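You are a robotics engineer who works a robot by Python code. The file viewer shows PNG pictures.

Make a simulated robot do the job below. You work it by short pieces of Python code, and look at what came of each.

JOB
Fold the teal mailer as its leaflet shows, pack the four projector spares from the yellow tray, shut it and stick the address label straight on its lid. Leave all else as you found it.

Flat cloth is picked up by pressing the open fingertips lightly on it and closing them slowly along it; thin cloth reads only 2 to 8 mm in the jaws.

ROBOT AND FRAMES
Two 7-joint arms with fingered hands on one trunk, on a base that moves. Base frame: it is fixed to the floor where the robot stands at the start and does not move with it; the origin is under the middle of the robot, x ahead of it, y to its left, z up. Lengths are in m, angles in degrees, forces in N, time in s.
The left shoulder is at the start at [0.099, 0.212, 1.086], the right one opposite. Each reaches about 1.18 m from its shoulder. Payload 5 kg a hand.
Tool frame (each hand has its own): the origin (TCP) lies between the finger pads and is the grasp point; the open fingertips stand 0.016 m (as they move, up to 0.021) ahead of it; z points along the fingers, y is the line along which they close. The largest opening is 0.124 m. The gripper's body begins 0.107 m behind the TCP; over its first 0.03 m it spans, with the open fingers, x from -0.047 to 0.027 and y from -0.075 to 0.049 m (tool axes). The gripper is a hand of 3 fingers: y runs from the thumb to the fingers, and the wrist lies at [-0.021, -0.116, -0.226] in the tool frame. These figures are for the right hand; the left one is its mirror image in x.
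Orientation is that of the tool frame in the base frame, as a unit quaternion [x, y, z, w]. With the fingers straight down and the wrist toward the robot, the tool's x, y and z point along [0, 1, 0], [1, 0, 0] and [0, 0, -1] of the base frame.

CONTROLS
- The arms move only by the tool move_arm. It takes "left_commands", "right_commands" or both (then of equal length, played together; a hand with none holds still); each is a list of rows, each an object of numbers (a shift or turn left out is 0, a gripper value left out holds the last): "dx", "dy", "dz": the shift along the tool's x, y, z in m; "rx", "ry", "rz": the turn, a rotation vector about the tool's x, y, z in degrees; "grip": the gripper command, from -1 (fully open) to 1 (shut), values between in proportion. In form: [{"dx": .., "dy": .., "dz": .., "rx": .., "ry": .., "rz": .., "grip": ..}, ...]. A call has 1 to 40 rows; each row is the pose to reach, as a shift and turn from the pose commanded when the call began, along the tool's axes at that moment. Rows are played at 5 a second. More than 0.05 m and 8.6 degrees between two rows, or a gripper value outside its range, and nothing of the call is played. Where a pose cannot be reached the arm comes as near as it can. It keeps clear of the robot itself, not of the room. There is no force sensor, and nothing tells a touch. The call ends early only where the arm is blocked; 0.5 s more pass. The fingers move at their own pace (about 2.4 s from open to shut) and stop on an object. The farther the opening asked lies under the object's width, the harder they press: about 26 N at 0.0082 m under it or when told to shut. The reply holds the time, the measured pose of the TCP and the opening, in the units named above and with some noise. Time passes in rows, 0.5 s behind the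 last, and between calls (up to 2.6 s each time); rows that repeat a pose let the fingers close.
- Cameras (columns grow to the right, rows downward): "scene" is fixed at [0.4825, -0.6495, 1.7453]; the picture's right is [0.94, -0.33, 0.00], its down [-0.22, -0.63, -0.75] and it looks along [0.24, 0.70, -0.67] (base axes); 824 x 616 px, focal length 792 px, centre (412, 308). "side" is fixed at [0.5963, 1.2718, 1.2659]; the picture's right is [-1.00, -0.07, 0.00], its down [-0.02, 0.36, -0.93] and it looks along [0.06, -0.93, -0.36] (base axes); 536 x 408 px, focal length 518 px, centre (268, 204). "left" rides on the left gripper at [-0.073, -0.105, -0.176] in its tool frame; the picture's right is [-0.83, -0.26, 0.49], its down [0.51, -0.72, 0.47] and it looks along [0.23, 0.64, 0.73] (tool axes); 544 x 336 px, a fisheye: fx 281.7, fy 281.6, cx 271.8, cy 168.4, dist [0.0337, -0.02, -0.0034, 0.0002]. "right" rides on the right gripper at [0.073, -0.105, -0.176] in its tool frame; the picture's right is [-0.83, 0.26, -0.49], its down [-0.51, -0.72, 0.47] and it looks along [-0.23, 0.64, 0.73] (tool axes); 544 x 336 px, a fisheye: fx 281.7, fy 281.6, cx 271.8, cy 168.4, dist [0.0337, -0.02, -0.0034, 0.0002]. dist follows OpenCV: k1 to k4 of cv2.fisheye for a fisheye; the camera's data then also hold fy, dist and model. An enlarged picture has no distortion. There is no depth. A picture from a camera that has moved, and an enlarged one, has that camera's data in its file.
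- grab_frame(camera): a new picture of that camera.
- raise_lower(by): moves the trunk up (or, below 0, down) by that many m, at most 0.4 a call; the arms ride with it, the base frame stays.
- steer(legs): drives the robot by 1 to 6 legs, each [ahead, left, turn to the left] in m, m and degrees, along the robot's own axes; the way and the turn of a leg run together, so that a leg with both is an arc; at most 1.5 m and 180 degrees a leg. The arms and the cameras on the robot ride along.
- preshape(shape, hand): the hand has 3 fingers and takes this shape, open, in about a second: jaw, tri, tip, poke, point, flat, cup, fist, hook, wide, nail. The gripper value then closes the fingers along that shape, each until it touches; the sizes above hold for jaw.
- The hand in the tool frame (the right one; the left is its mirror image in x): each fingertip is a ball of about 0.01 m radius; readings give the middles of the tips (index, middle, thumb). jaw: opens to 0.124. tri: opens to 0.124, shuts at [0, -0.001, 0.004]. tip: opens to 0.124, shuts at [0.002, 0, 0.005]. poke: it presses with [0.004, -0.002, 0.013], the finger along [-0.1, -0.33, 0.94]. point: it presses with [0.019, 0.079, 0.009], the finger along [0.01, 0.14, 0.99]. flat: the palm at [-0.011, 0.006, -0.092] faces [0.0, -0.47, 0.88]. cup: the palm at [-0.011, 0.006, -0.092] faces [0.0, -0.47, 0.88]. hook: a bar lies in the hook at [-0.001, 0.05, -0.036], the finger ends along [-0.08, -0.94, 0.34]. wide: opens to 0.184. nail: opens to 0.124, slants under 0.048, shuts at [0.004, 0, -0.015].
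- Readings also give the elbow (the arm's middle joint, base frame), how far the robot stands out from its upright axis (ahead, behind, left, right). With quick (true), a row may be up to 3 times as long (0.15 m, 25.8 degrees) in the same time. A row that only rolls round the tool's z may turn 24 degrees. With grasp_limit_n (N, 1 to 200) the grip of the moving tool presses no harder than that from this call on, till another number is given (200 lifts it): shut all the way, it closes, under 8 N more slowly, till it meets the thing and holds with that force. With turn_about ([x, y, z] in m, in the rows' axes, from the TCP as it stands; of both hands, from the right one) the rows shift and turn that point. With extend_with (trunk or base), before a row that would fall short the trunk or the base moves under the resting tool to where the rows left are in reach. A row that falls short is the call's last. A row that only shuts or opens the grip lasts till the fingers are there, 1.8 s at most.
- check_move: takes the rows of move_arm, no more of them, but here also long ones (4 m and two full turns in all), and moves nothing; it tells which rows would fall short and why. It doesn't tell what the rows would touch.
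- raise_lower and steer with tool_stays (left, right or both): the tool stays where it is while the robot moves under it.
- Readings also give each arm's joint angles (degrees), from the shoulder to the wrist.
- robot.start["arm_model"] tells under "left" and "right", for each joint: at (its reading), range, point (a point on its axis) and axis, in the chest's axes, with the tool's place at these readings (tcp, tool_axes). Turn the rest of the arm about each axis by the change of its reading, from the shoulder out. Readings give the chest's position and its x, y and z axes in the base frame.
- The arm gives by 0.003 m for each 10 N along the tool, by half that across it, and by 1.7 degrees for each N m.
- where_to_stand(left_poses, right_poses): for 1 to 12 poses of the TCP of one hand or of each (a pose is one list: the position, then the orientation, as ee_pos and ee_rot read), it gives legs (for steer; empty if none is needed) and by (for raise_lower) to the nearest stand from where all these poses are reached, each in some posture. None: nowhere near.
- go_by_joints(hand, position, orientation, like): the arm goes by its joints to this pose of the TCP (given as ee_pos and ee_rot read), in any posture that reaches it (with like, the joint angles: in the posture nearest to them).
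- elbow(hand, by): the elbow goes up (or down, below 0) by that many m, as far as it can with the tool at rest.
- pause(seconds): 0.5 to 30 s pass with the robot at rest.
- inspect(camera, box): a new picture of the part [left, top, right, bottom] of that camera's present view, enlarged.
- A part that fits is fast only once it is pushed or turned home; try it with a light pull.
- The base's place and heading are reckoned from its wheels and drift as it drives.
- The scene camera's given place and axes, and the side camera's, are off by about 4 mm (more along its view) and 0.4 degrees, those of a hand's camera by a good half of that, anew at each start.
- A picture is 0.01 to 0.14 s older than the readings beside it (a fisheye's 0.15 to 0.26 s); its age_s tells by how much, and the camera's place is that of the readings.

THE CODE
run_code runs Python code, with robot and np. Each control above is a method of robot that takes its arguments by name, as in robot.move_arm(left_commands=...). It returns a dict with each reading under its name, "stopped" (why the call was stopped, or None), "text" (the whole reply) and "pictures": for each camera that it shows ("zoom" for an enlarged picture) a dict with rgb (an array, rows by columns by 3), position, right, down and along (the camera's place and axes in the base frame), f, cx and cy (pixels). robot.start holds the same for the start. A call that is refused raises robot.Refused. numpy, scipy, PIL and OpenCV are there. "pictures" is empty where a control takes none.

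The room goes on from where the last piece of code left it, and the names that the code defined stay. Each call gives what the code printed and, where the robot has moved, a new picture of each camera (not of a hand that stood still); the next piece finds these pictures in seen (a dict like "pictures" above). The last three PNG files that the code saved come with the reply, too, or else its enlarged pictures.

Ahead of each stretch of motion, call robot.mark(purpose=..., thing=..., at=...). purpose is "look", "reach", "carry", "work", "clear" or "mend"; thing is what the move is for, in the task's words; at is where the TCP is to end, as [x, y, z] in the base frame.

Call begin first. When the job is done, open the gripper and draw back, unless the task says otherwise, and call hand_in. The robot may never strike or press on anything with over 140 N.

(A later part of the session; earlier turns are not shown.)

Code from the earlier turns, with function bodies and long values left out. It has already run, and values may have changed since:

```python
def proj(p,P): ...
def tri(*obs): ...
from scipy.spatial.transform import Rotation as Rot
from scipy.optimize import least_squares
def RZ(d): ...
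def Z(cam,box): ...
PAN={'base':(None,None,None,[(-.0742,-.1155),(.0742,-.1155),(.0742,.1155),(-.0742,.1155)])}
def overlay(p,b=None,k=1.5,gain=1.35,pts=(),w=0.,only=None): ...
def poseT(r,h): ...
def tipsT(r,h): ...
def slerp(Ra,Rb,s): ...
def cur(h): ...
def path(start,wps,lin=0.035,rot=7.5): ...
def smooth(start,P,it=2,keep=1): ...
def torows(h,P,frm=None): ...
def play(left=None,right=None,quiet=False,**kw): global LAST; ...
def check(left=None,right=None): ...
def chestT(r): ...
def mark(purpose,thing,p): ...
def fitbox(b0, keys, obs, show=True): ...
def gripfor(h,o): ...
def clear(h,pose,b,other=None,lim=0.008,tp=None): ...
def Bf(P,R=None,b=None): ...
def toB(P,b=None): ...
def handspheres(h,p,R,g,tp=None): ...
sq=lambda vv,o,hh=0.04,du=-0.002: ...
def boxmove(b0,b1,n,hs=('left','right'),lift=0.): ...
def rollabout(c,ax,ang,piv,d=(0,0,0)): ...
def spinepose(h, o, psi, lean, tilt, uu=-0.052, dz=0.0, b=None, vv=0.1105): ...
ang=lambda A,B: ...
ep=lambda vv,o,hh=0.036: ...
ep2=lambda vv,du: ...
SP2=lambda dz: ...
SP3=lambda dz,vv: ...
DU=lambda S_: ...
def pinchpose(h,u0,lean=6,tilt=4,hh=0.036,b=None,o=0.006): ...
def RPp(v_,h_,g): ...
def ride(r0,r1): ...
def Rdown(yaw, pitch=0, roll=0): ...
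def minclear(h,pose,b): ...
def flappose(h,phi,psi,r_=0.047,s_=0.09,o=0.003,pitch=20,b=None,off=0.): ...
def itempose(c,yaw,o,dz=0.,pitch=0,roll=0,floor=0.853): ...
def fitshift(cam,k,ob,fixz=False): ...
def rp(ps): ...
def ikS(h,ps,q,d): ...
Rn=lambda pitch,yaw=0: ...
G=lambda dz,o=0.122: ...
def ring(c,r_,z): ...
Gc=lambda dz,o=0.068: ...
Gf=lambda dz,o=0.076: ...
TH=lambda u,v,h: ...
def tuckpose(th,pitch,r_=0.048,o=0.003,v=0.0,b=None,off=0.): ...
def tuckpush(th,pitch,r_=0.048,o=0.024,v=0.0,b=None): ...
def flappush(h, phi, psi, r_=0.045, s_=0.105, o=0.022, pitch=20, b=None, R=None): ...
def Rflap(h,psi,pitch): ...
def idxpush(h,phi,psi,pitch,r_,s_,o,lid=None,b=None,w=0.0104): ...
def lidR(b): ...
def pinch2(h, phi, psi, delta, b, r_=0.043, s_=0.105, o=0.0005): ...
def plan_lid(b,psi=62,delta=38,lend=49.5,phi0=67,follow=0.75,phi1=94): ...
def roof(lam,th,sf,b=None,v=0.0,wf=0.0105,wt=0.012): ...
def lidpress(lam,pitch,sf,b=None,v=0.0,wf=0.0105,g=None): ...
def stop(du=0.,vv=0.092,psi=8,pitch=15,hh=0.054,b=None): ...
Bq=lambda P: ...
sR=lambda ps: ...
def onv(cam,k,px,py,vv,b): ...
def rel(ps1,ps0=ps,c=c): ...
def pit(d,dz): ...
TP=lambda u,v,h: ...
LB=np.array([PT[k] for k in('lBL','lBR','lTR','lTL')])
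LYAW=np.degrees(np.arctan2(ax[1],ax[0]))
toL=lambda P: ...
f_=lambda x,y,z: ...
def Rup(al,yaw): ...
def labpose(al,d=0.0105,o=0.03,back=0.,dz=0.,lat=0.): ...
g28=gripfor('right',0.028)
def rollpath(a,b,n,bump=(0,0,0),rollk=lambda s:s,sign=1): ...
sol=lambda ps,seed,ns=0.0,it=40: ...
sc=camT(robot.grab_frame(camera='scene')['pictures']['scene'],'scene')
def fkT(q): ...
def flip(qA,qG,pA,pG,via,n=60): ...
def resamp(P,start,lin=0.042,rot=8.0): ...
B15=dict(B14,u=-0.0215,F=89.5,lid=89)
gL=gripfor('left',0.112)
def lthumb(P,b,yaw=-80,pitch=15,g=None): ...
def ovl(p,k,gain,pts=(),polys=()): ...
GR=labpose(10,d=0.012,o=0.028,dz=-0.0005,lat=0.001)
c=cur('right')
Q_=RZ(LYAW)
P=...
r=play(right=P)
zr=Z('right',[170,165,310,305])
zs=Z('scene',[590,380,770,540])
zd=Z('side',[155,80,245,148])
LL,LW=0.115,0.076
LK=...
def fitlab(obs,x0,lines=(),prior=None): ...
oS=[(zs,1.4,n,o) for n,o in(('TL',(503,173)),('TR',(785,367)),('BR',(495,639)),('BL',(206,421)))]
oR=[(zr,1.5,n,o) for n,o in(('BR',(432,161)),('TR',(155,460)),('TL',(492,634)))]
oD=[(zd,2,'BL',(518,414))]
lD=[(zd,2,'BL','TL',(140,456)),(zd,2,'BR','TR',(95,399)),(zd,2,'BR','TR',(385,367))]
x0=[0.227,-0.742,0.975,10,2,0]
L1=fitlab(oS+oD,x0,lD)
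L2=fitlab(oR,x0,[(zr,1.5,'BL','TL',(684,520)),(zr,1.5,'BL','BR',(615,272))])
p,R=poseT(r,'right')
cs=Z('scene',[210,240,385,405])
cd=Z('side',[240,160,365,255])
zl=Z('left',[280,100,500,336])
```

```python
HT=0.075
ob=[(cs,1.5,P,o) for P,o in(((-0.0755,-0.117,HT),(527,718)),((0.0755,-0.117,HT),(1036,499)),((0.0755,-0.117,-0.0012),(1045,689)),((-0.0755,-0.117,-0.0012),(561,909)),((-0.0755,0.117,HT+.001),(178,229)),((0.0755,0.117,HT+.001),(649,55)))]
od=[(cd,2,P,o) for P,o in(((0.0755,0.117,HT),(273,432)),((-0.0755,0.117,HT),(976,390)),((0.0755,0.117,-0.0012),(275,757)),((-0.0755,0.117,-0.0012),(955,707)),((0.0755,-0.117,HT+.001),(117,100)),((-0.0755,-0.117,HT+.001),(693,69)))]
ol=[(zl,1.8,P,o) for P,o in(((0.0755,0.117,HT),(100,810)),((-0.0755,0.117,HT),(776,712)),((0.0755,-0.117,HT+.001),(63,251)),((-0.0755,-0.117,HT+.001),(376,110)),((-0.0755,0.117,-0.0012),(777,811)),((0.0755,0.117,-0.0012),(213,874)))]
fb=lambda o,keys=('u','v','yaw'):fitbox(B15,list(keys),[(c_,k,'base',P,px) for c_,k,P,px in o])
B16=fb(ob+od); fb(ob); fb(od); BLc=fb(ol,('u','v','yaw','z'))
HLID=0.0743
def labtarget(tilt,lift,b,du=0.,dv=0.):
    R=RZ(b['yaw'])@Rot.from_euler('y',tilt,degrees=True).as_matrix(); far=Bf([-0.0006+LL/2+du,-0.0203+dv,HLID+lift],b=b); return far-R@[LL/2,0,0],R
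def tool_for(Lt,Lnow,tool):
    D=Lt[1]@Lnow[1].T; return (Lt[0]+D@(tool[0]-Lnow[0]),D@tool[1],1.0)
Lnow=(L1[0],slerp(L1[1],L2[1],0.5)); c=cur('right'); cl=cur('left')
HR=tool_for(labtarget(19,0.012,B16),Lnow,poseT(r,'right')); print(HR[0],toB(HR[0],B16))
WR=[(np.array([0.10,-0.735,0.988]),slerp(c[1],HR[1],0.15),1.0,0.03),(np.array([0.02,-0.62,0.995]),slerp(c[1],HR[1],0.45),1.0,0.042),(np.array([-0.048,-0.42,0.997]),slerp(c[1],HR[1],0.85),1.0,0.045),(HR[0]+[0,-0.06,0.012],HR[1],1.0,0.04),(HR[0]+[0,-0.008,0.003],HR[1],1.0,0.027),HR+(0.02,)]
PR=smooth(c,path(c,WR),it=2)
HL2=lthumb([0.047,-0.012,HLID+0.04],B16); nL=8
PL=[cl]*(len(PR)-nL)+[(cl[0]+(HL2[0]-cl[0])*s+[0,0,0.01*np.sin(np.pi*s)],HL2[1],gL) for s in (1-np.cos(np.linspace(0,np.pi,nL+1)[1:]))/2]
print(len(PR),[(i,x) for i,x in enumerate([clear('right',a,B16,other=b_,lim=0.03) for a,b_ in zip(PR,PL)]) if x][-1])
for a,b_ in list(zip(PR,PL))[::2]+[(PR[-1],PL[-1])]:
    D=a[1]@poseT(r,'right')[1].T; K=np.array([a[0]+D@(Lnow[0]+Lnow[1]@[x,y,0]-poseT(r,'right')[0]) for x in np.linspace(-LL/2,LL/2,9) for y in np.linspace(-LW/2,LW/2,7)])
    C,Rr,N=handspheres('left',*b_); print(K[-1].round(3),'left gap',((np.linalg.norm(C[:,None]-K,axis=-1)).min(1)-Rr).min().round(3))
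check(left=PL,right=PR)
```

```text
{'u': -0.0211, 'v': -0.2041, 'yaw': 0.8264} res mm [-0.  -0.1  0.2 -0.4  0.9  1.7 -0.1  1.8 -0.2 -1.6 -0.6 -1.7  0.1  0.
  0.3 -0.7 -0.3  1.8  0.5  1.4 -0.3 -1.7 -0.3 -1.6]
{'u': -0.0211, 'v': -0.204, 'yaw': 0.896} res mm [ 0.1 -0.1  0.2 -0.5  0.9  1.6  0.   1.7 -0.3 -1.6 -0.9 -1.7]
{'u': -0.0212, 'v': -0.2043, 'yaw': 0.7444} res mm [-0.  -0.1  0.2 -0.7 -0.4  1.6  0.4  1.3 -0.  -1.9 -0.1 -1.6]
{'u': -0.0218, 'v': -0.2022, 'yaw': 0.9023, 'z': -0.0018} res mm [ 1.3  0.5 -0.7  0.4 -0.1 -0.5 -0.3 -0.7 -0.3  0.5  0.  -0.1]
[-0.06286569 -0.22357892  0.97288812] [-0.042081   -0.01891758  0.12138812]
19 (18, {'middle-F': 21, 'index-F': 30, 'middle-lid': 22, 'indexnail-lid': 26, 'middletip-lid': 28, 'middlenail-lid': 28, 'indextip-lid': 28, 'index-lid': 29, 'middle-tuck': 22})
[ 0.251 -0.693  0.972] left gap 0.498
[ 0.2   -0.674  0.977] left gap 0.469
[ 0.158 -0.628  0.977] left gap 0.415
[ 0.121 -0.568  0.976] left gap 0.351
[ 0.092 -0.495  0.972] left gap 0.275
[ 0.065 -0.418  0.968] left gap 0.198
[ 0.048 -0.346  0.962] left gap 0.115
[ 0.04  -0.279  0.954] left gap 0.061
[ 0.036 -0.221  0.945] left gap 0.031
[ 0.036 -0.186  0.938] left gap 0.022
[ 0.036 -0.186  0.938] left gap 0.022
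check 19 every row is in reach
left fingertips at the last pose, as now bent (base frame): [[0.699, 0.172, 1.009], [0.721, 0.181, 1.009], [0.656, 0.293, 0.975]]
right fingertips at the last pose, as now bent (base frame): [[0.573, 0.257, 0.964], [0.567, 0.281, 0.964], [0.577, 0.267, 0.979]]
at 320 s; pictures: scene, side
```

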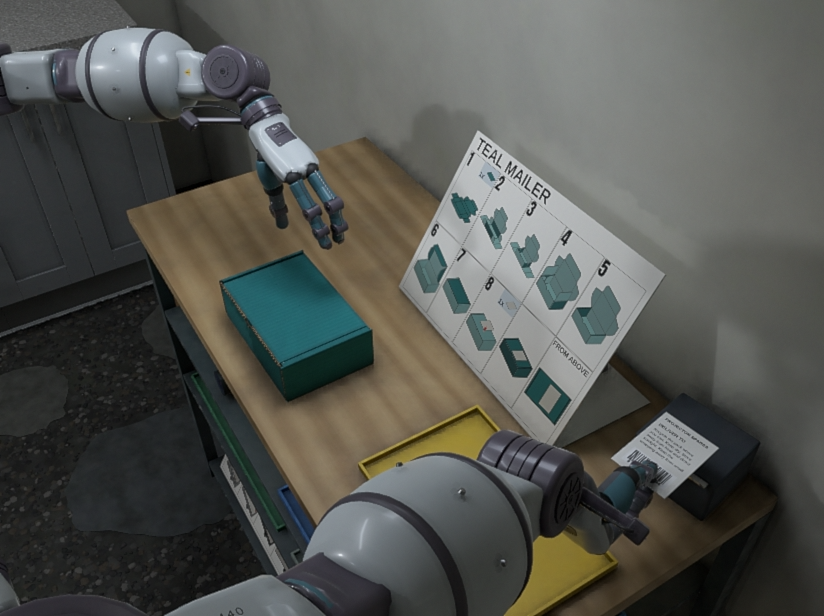

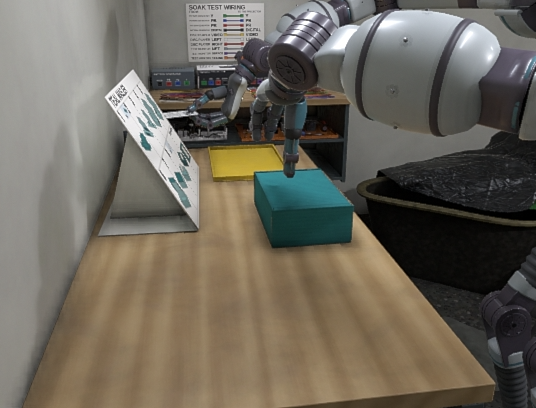

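```python
mark('carry','address label',HR[0])
r=play(left=PL,right=PR); print(r['right_fingertips'])
Lt=labtarget(19,0.012,B16); K=np.array([Lt[0]+Lt[1]@LK[n] for n in('BL','BR','TR','TL')])
zs=Z('scene',[225,235,375,365]); zd=Z('side',[245,130,365,221]); zr=Z('right',[150,140,340,330])
ovl(zs,1.5,1.2,(),[K]).save('a.png'); ovl(zd,2,1.3,(),[K]).save('b.png'); ovl(zr,1.7,1.1,(),[K]).save('c.png')
```

```text
left at [ 0.0387 -0.2774  0.997 ] err mm [0.8 0.1 1. ] deg [-0.1 -0.   0.1] w 0.112 q [87, 35, -70, 93, -83, 50, 146]
right at [-0.061  -0.221   0.9726] err mm [ 1.8  2.5 -0.3] deg [-0.1 -0.1  0.1] w 0.0 q [110, 28, -107, 122, -126, 80, 100]
t 325.0 chest [-0.655 -0.228  1.313]
[[0.0083, 0.0086, 0.0044], [-0.0163, 0.0066, 0.0036], [0.0002, -0.0081, 0.0039]]
at 325 s; pictures: scene, right, left, side, a.png, b.png, c.png
```

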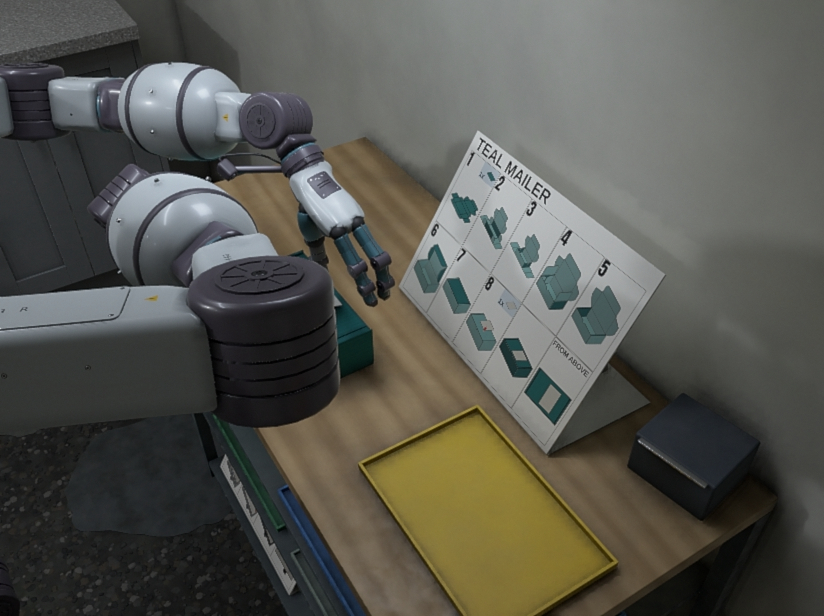

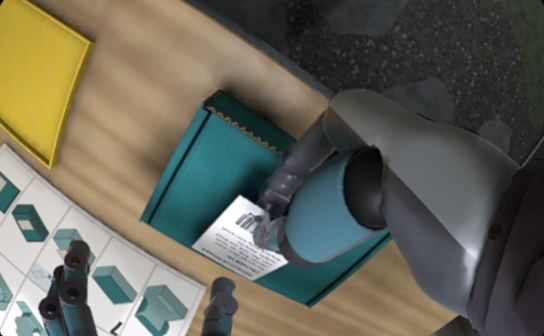

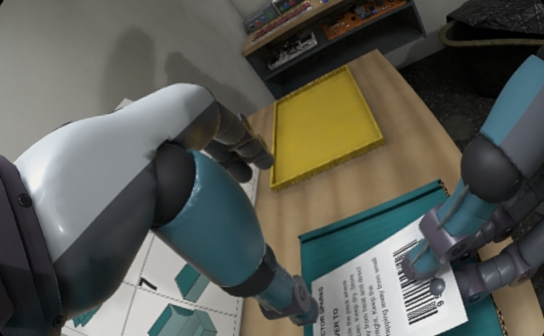

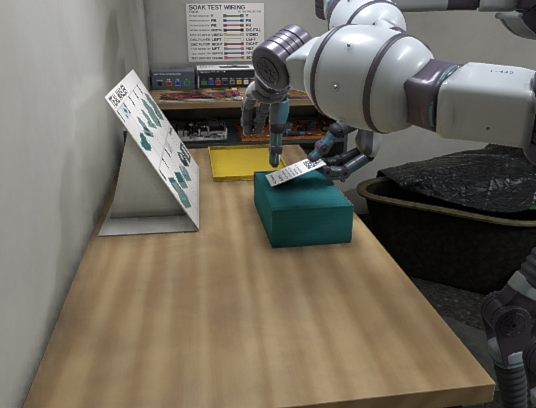

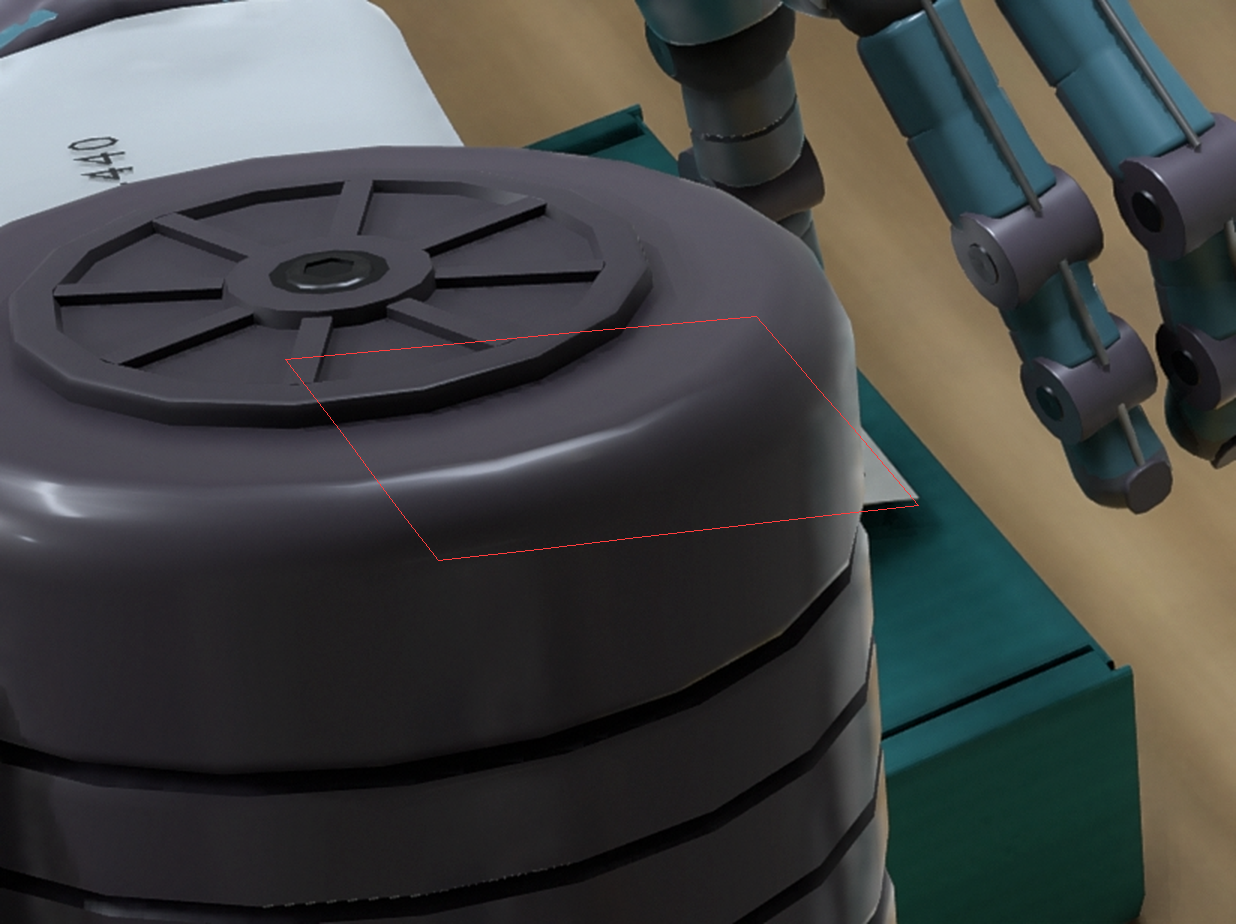

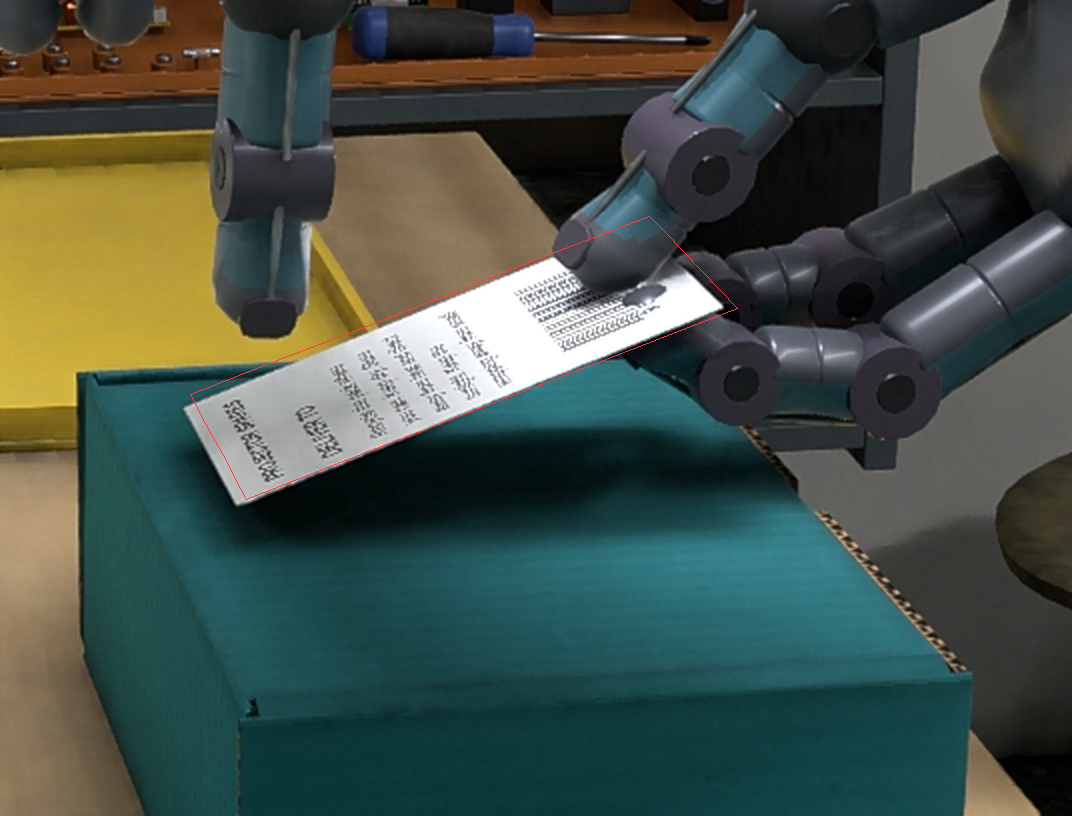

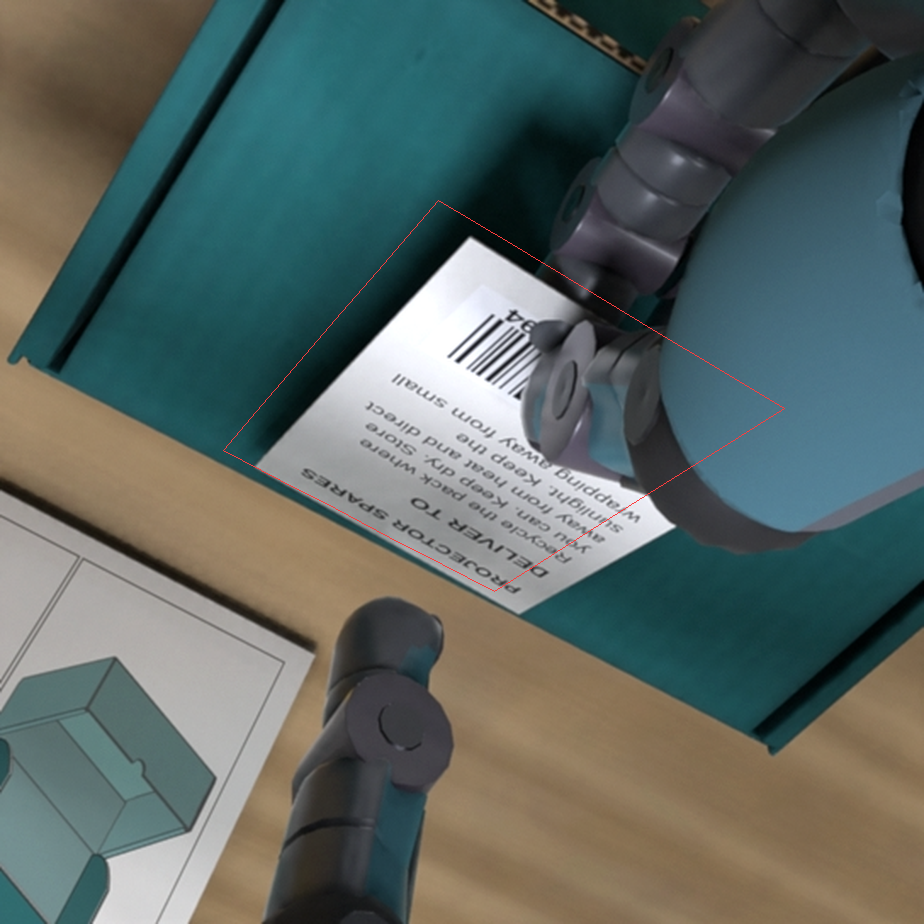

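```python
x0=list(Lt[0])+[0.83,19,0]
La=fitlab([(zd,2,'TR',(183,408)),(zd,2,'TL',(238,505)),(zd,2,'BL',(724,311)),(zs,1.5,'TR',(918,498))],x0,[(zs,1.5,'TR','TL',(863,425)),(zs,1.5,'BR','TR',(865,504)),(zd,2,'BR','TR',(553,258))])
Lb=fitlab([(zr,1.7,'BR',(470,237)),(zr,1.7,'TR',(255,467)),(zr,1.7,'TL',(520,613))],x0,[(zr,1.7,'BL','TL',(672,528)),(zr,1.7,'BL','BR',(590,304))])
zr2=Z('right',[120,70,260,240]); zl=Z('left',[280,165,500,336])
for L in(La,Lb): print(toB(np.array([L[0]+L[1]@LK[n] for n in('BL','BR','TR','TL')]),B16).round(4).tolist())
Br_=fitbox(B16,['u','v','yaw'],[(zr,1.7,'base',(0.0755,-0.117,HT),(8,361)),(zr,1.7,'base',(0.0755,0.117,HT),(775,754))])
tl=tipsT(r,'left'); print(toB(tl,B16).round(4),toB(tipsT(r,'right'),B16).round(4))
print('left thumb',toB(tri((zd,261/2,288/2),(zr,388/1.7,650/1.7))[0],B16).round(4))
ovl(zd,2,1.3,[tuple(tl[2])+(0.011,)]).save('a.png'); overlay(zl,B16,1.8,1.2,only=['lid'],pts=[tuple(tl[2])+(0.011,)]).save('b.png'); overlay(zr2,B16,1.6,1.4,only=['lid','Sr']).save('c.png')
```

```text
centre [-0.0154 -0.2204  0.9561] yaw,pitch,roll [ 0.8 19.7  1.4] res [-0.1 -0.1 -0.6  0.3  0.6 -0.4  0.4 -0.1  0.5  0.2  0.2]
centre [-0.0174 -0.216   0.9584] yaw,pitch,roll [ 1.2 20.2  1.5] res [ 0.3 -0.5 -0.1  0.1  0.1 -0.1 -0.1  0.6]
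[[-0.0483, 0.0217, 0.1249], [-0.049, -0.0543, 0.1231], [0.0592, -0.0544, 0.0843], [0.0599, 0.0215, 0.086]]
[[-0.0504, 0.0256, 0.1278], [-0.0506, -0.0503, 0.1259], [0.0573, -0.0497, 0.0861], [0.0575, 0.0263, 0.088]]
{'u': -0.0227, 'v': -0.1987, 'yaw': 0.9036} res mm [-0.3 -0.2  0.3  0.3]
[[ 0.0606 -0.1396  0.1578]
 [ 0.0845 -0.1361  0.158 ]
 [ 0.0475 -0.0119  0.1244]] [[-0.04   -0.0248  0.1116]
 [-0.0401 -0.0002  0.1134]
 [-0.0331 -0.0164  0.1266]]
left thumb [ 0.0482 -0.0103  0.1248]
at 325 s; pictures: a.png, b.png, c.png
```

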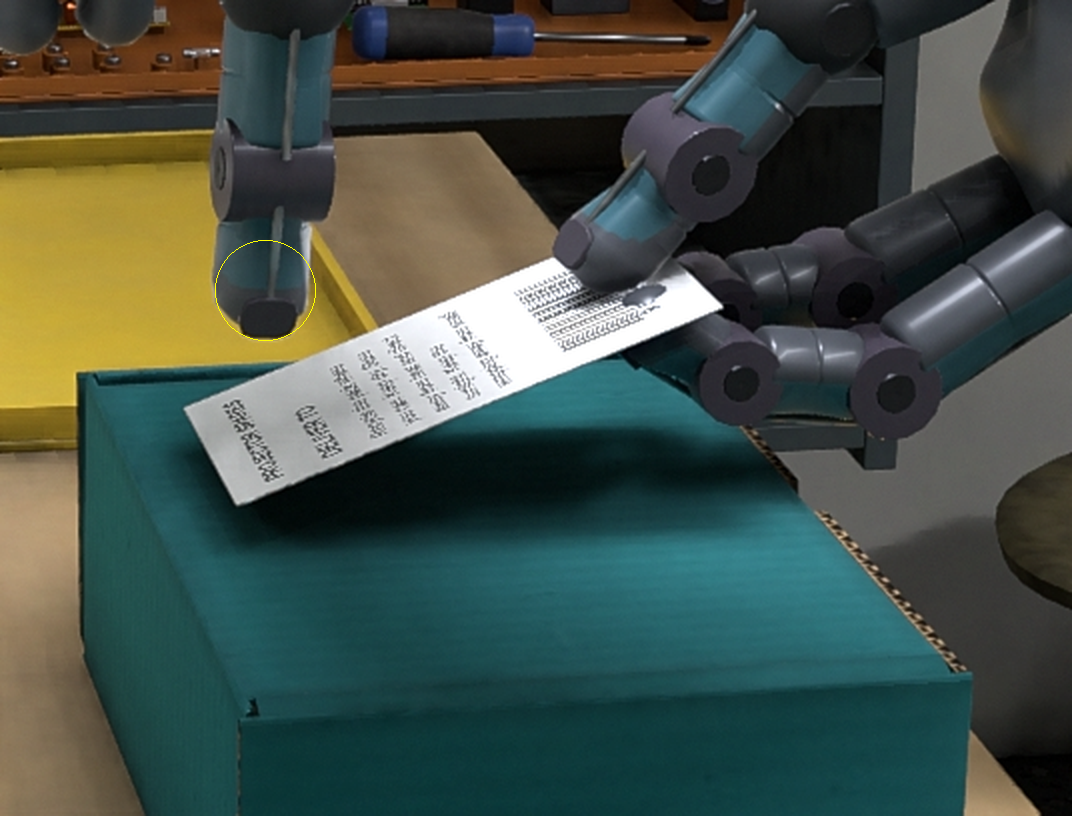

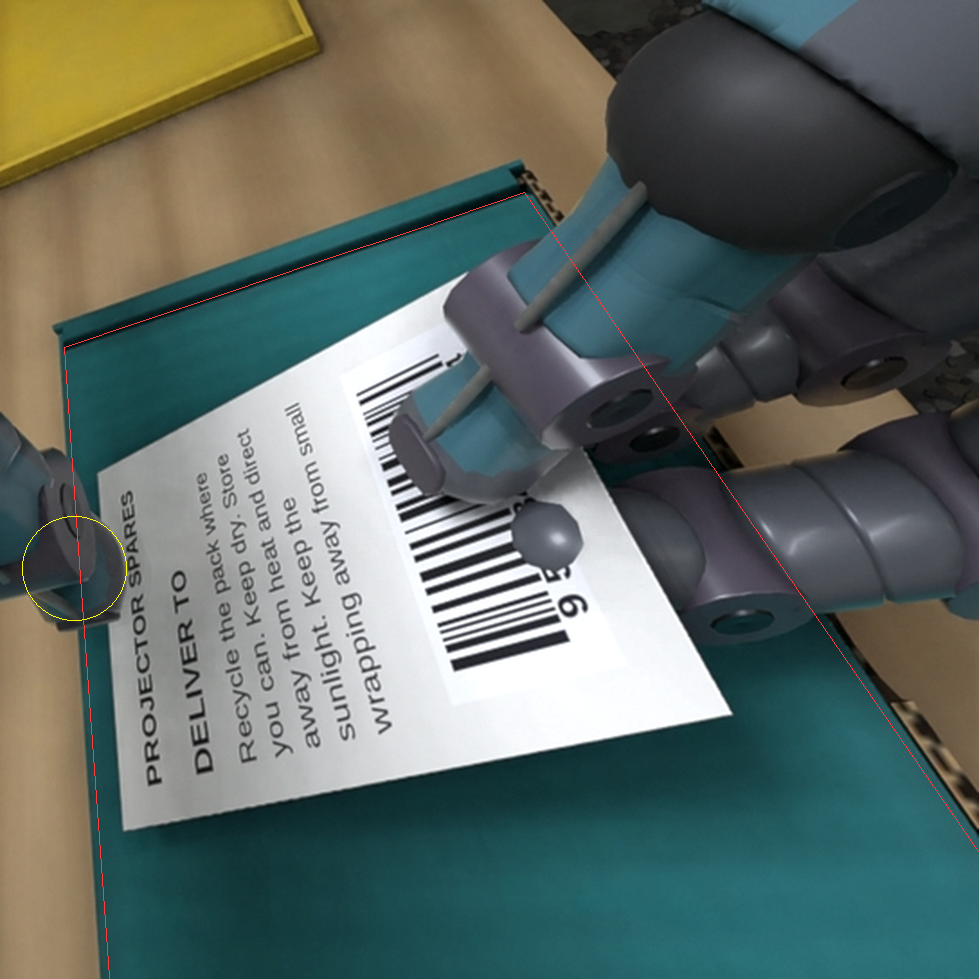

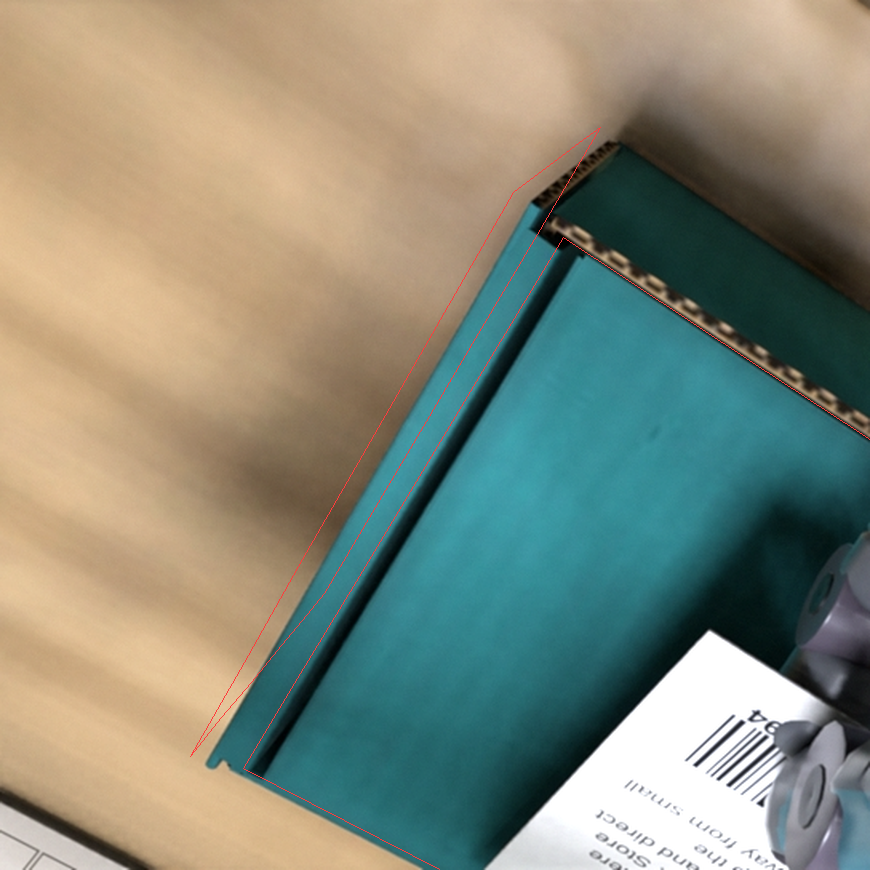

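```python
c=cur('right'); cl=cur('left')
Lnow=(La[0]+[0,0,0.0003],slerp(La[1],Lb[1],0.5))
DR=tool_for(labtarget(20,0.0,B16),Lnow,c); print((DR[0]-c[0]).round(4),ang(DR[1],c[1]),clear('right',DR,B16,lim=0.012,tp=r['right_fingertips']))
DL=lthumb([0.050,-0.0203,HLID-0.0003],B16)
PR=[(c[0]+(DR[0]-c[0])*np.array([a,a,b]),slerp(c[1],DR[1],a),1.0) for a,b in((0.6,0.25),(1,0.6),(1,0.88),(1,1),(1,1),(1,1))]
PL=[(cl[0]+(DL[0]-cl[0])*np.array([a,a,b]),DL[1],gL) for a,b in((0.3,0.12),(0.7,0.35),(1,0.6),(1,0.8),(1,0.93),(1,1))]
mark('carry','address label',DR[0])
r=play(left=PL,right=PR); print(toB(tipsT(r,'left'),B16).round(4),toB(tipsT(r,'right'),B16).round(4))
Lt=labtarget(20,0.0,B16); K=np.array([Lt[0]+Lt[1]@LK[n] for n in('BL','BR','TR','TL')])
zd=Z('side',[245,130,365,221]); zr=Z('right',[150,140,340,330]); zl=Z('left',[280,165,500,336])
ovl(zl,1.8,1.2).save('a.png'); ovl(zd,2,1.3,(),[K]).save('b.png'); ovl(zr,1.7,1.1).save('c.png')
```

```text
[-0.0025 -0.0039 -0.0108] 1.4151250797421386 {'middle-F': 12}
left at [ 0.0439 -0.2854  0.959 ] err mm [2.8 0.3 3.3] deg [ 0.9  0.1 -0.1] w 0.1129 q [84, 33, -71, 90, -85, 49, 144]
right at [-0.065  -0.2262  0.9627] err mm [0.4 1.3 0.7] deg [ 0.2  0.1 -0.3] w 0.0 q [110, 27, -109, 122, -128, 80, 101]
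t 327.3 chest [-0.657 -0.228  1.316]
[[ 0.0655 -0.1479  0.1187]
 [ 0.0894 -0.1445  0.1188]
 [ 0.0538 -0.0199  0.0874]] [[-0.044  -0.0301  0.1018]
 [-0.0444 -0.006   0.1024]
 [-0.0371 -0.0214  0.1167]]
at 327 s; pictures: scene, right, left, side, a.png, b.png, c.png
```

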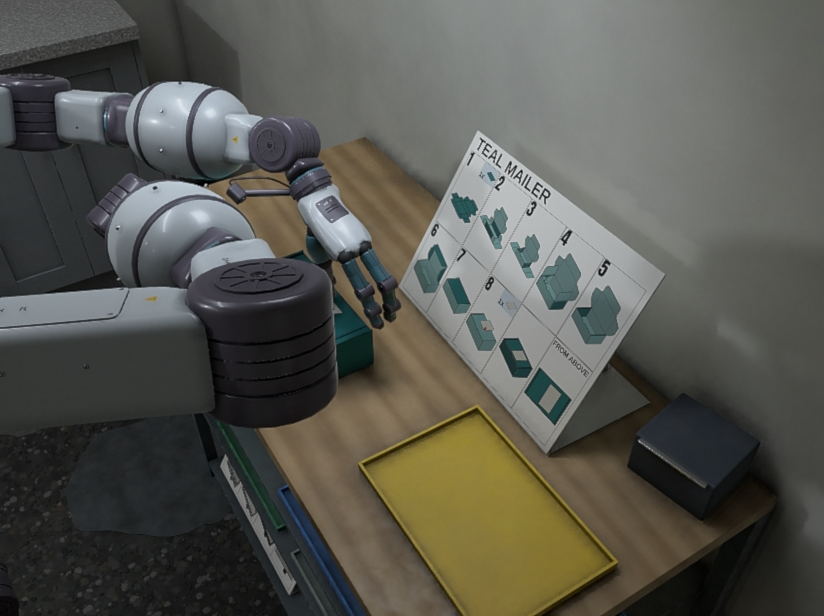

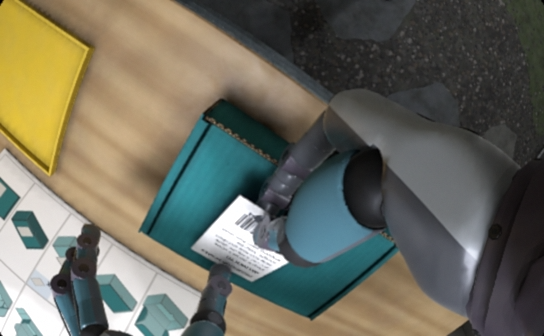

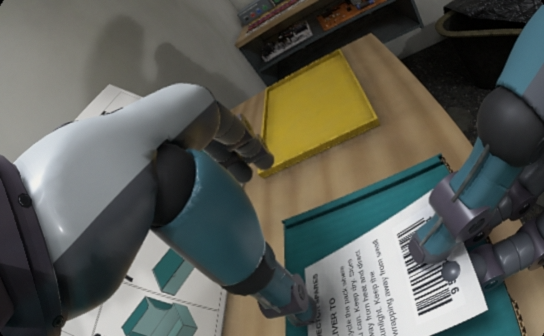

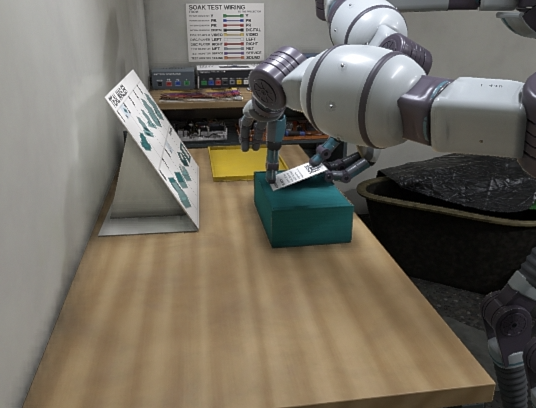

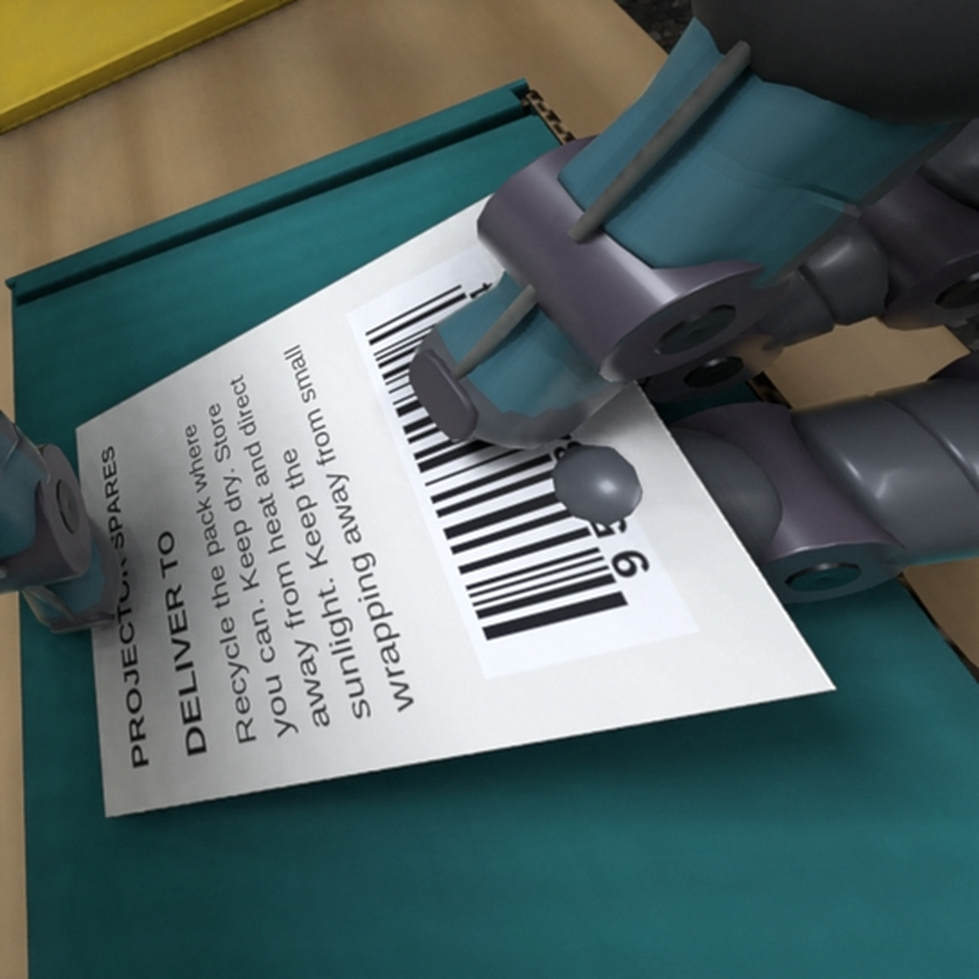

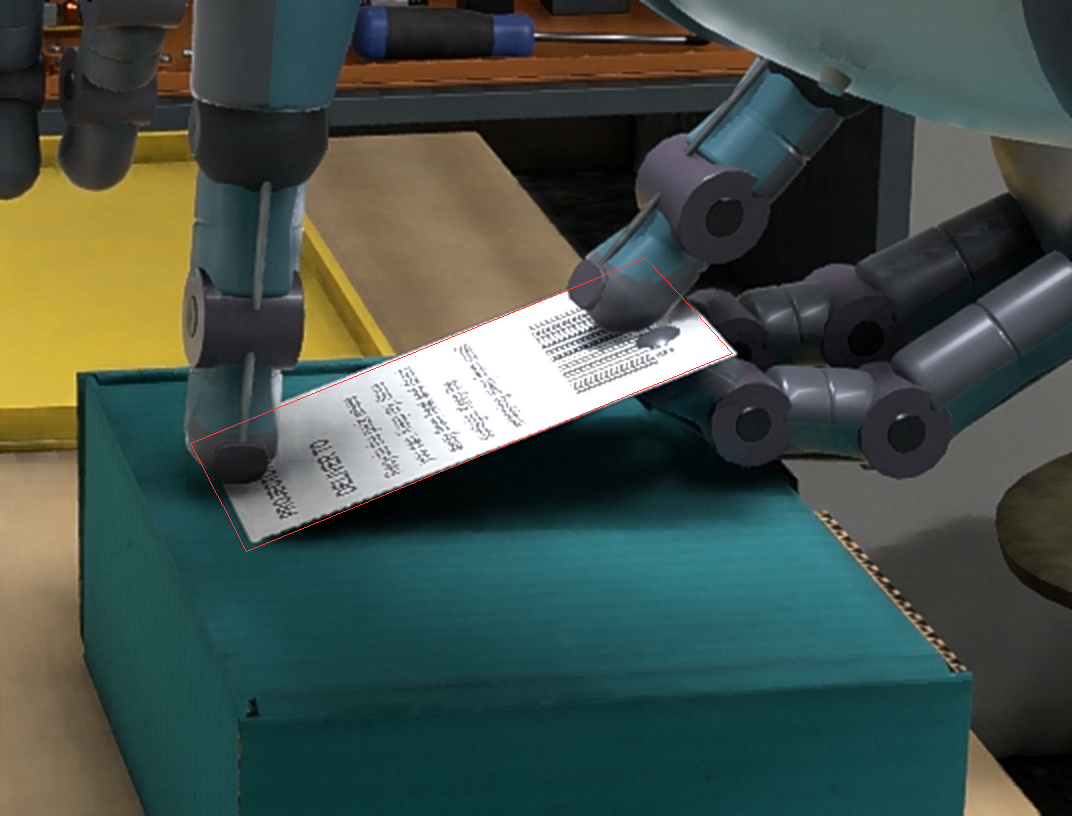

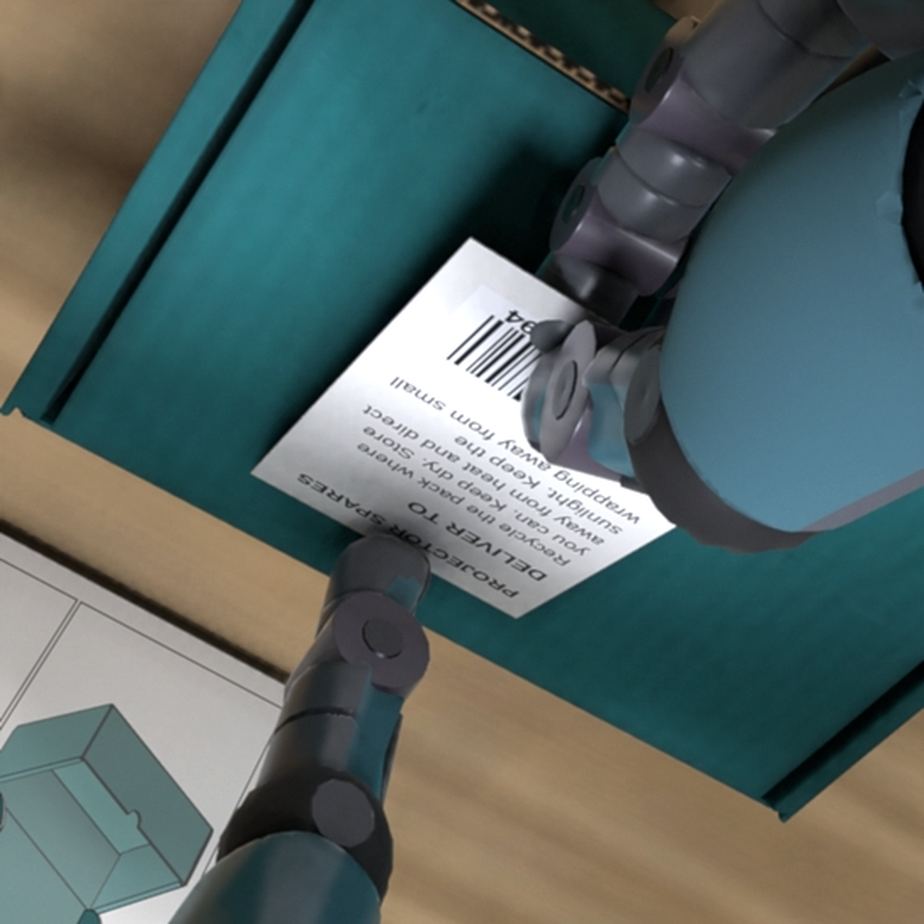

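```python
c=cur('right'); cl=cur('left'); Q_=RZ(B16['yaw']); g8=gripfor('right',0.008); cc,Rcc=chestT(r)
PR=[(c[0]+Q_@[a,0,h],c[1],g) for a,h,g in((0.0008,0.003,g8),(0.0015,0.006,g8),(0.001,0.0065,g8),(-0.003,0.0065,g8),(-0.010,0.006,g8),(-0.019,0.005,g8),(-0.028,0.003,g8),(-0.037,0.001,g8),(-0.048,0.001,g8))]
e=PR[-1]; PK=(np.array([-0.185,-0.40,0.985]),RZ(-8)@Rot.from_euler('x',35,degrees=True).as_matrix()@Rup(15,0),gripfor('right',0.05))
P2=smooth(e,path(e,[(e[0]+[-0.03,-0.02,0.006],slerp(e[1],PK[1],0.12),gripfor('right',0.02),0.02),PK+(0.032,)]),it=1)
PR+=P2; PL=[(cl[0]+Q_@[0.0015*min(1,i/2),0,0],cl[1],gL) for i in range(1,len(PR)+1)]
print(len(PR),[(i,x) for i,x in enumerate([clear('right',a,dict(B16,z=0.0015),lim=0.008) for a in PR]) if x])
check(left=PL,right=PR)
q=np.array(r['right_joint angles'],float)
for ps in PR: q_,e_,mg,J=sol(ps,q,ns=0.01,it=10); q=np.degrees(q_)
J=J@Rcc.T+cc; print(q.round(),mg,J[3].round(2),J[5].round(2),proj(sc,J[[3,5]]).round(),proj(sc,PK[0]).round(),PK[1].round(2))
```

```text
16 [(0, {'middle-F': 8})]
check 16 right hand would fall short: row 14, 15, 16 (row 14: joint 4 at its end (1 is at the shoulder); short by 0.026 m and 6.0 degrees; the last pose is in reach with the trunk moved by 0.05 m; with extend_with the robot looks for a place from which the rows are in reach)
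left fingertips at the last pose, as now bent (base frame): [[0.705, 0.165, 0.968], [0.728, 0.174, 0.969], [0.663, 0.285, 0.935]]
right fingertips at the last pose, as now bent (base frame): [[0.493, 0.065, 0.974], [0.491, 0.085, 0.988], [0.496, 0.063, 0.991]]
[  91.   71. -105.  144. -164.   57.  123.] 0.0 [-0.47 -0.88  1.24] [-0.35 -0.47  1.11] [[ 14. 865.]
 [ 95. 423.]] [237. 401.] [[-0.11 -0.18  0.98]
 [-0.81  0.58  0.01]
 [-0.57 -0.79 -0.21]]
at 327 s; pictures: scene, side
```

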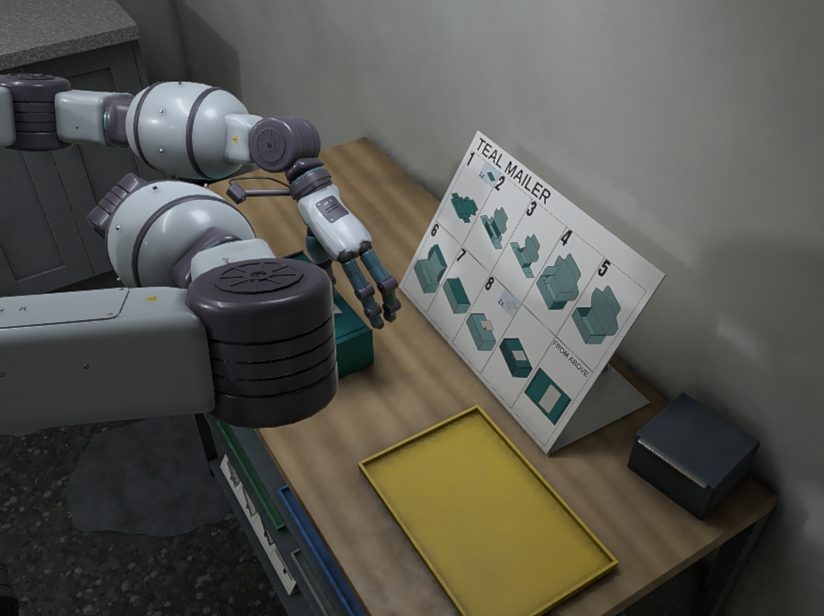

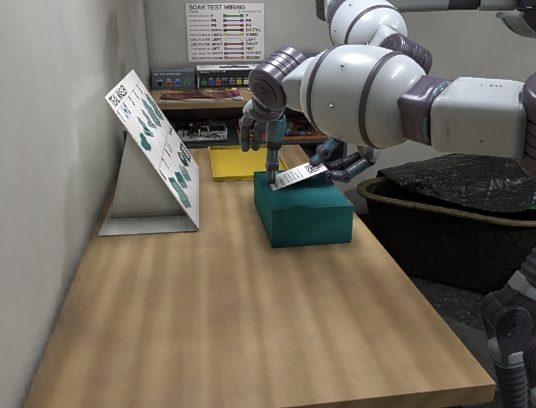

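```python
PR0=PR[:9]; e=PR0[-1]
for pk,yaw,roll,al in(((-0.15,-0.36,0.98),25,0,20),((-0.15,-0.40,0.98),25,15,20),((-0.15,-0.36,0.98),35,10,20),((-0.14,-0.42,0.98),15,20,20),((-0.15,-0.33,0.98),30,0,22)):
    PK=(np.array(pk),RZ(yaw)@Rot.from_euler('x',roll,degrees=True).as_matrix()@Rup(al,0),gripfor('right',0.05))
    P2=smooth(e,path(e,[(e[0]+[-0.022,-0.02,0.006],slerp(e[1],PK[1],0.15),gripfor('right',0.02),0.02),PK+(0.03,)]),it=1)
    q=np.array(r['right_joint angles'],float); mm=[]
    for ps in PR0+P2: q_,e_,mg,J=sol(ps,q,ns=0.01,it=10); q=np.degrees(q_); mm.append(mg)
    J=J@Rcc.T+cc; print(pk,yaw,roll,len(P2),q.round(),round(min(mm)),J[3].round(2),proj(sc,J[[3,5]]).round().tolist(),proj(sc,PK[0]).round(),robot.check_move(right_commands=torows('right',PR0+P2))['text'].split('\n')[0][:120])
```

```text
(-0.15, -0.36, 0.98) 25 0 6 [ 114.   59. -120.  143. -145.   61.   76.] 1 [-0.37 -0.83  1.31] [[140.0, 633.0], [99.0, 344.0]] [250. 374.] every row is in reach
(-0.15, -0.4, 0.98) 25 15 8 [ 113.   72. -117.  140. -130.   42.   62.] 3 [-0.46 -0.88  1.3 ] [[-23.0, 835.0], [143.0, 387.0]] [263. 393.] every row is in reach
(-0.15, -0.36, 0.98) 35 10 7 [ 115.   66. -120.  140. -129.   43.   55.] 3 [-0.42 -0.86  1.31] [[52.0, 740.0], [143.0, 364.0]] [250. 374.] every row is in reach
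(-0.14, -0.42, 0.98) 15 20 8 [ 110.   74. -114.  140. -134.   42.   73.] 3 [-0.48 -0.89  1.29] [[-44.0, 866.0], [146.0, 395.0]] [276. 399.] every row is in reach
(-0.15, -0.33, 0.98) 30 0 6 [ 114.   55. -118.  142. -140.   60.   72.] 2 [-0.34 -0.81  1.31] [[168.0, 584.0], [103.0, 325.0]] [242. 360.] every row is in reach
at 327 s; pictures: scene, side
```

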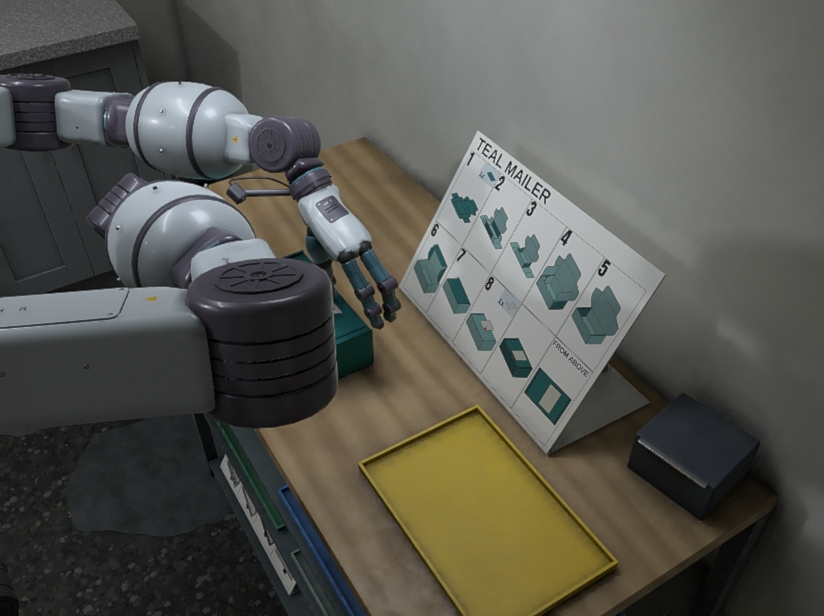

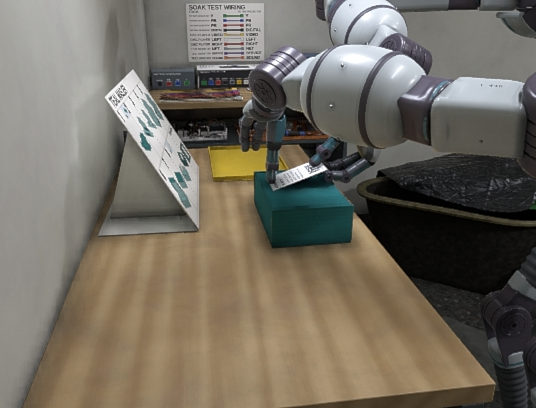

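```python
PR=PR0+[(e[0]+Q_@[-0.010,-0.006,0.003],e[1],gripfor('right',0.012))]
PL=[(cl[0]+Q_@[0.0015*min(1,i/2),0,0],cl[1],gL) for i in range(1,len(PR)+1)]
mark('clear','address label',PR[-1][0])
r=play(left=PL,right=PR); print(toB(tipsT(r,'left'),B16).round(4),toB(tipsT(r,'right'),B16).round(4))
Lt=labtarget(0,0.002,B16); K=np.array([Lt[0]+Lt[1]@LK[n] for n in('BL','BR','TR','TL')])
zd=Z('side',[245,130,365,221]); zr=Z('right',[150,120,340,310]); zl=Z('left',[280,165,500,336])
ovl(zl,1.8,1.2).save('a.png'); ovl(zd,2,1.3,(),[K]).save('b.png'); ovl(zr,1.7,1.1).save('c.png')
```

```text
left at [ 0.0432 -0.2846  0.9566] err mm [0.6 1.  0.9] deg [0.5 0.1 0.3] w 0.1105 q [84, 33, -71, 90, -84, 48, 144]
right at [-0.1243 -0.2353  0.9664] err mm [-1.  -1.   0.4] deg [ 0.2  0.1 -0.3] w 0.013 q [110, 28, -110, 130, -129, 84, 107]
t 330.5 chest [-0.656 -0.229  1.314]
[[ 0.0653 -0.1471  0.1167]
 [ 0.0891 -0.1435  0.1168]
 [ 0.0508 -0.0168  0.085 ]] [[-0.106  -0.0392  0.0996]
 [-0.1064 -0.0145  0.0984]
 [-0.0929 -0.0289  0.1289]]
at 331 s; pictures: scene, right, side, a.png, b.png, c.png
```

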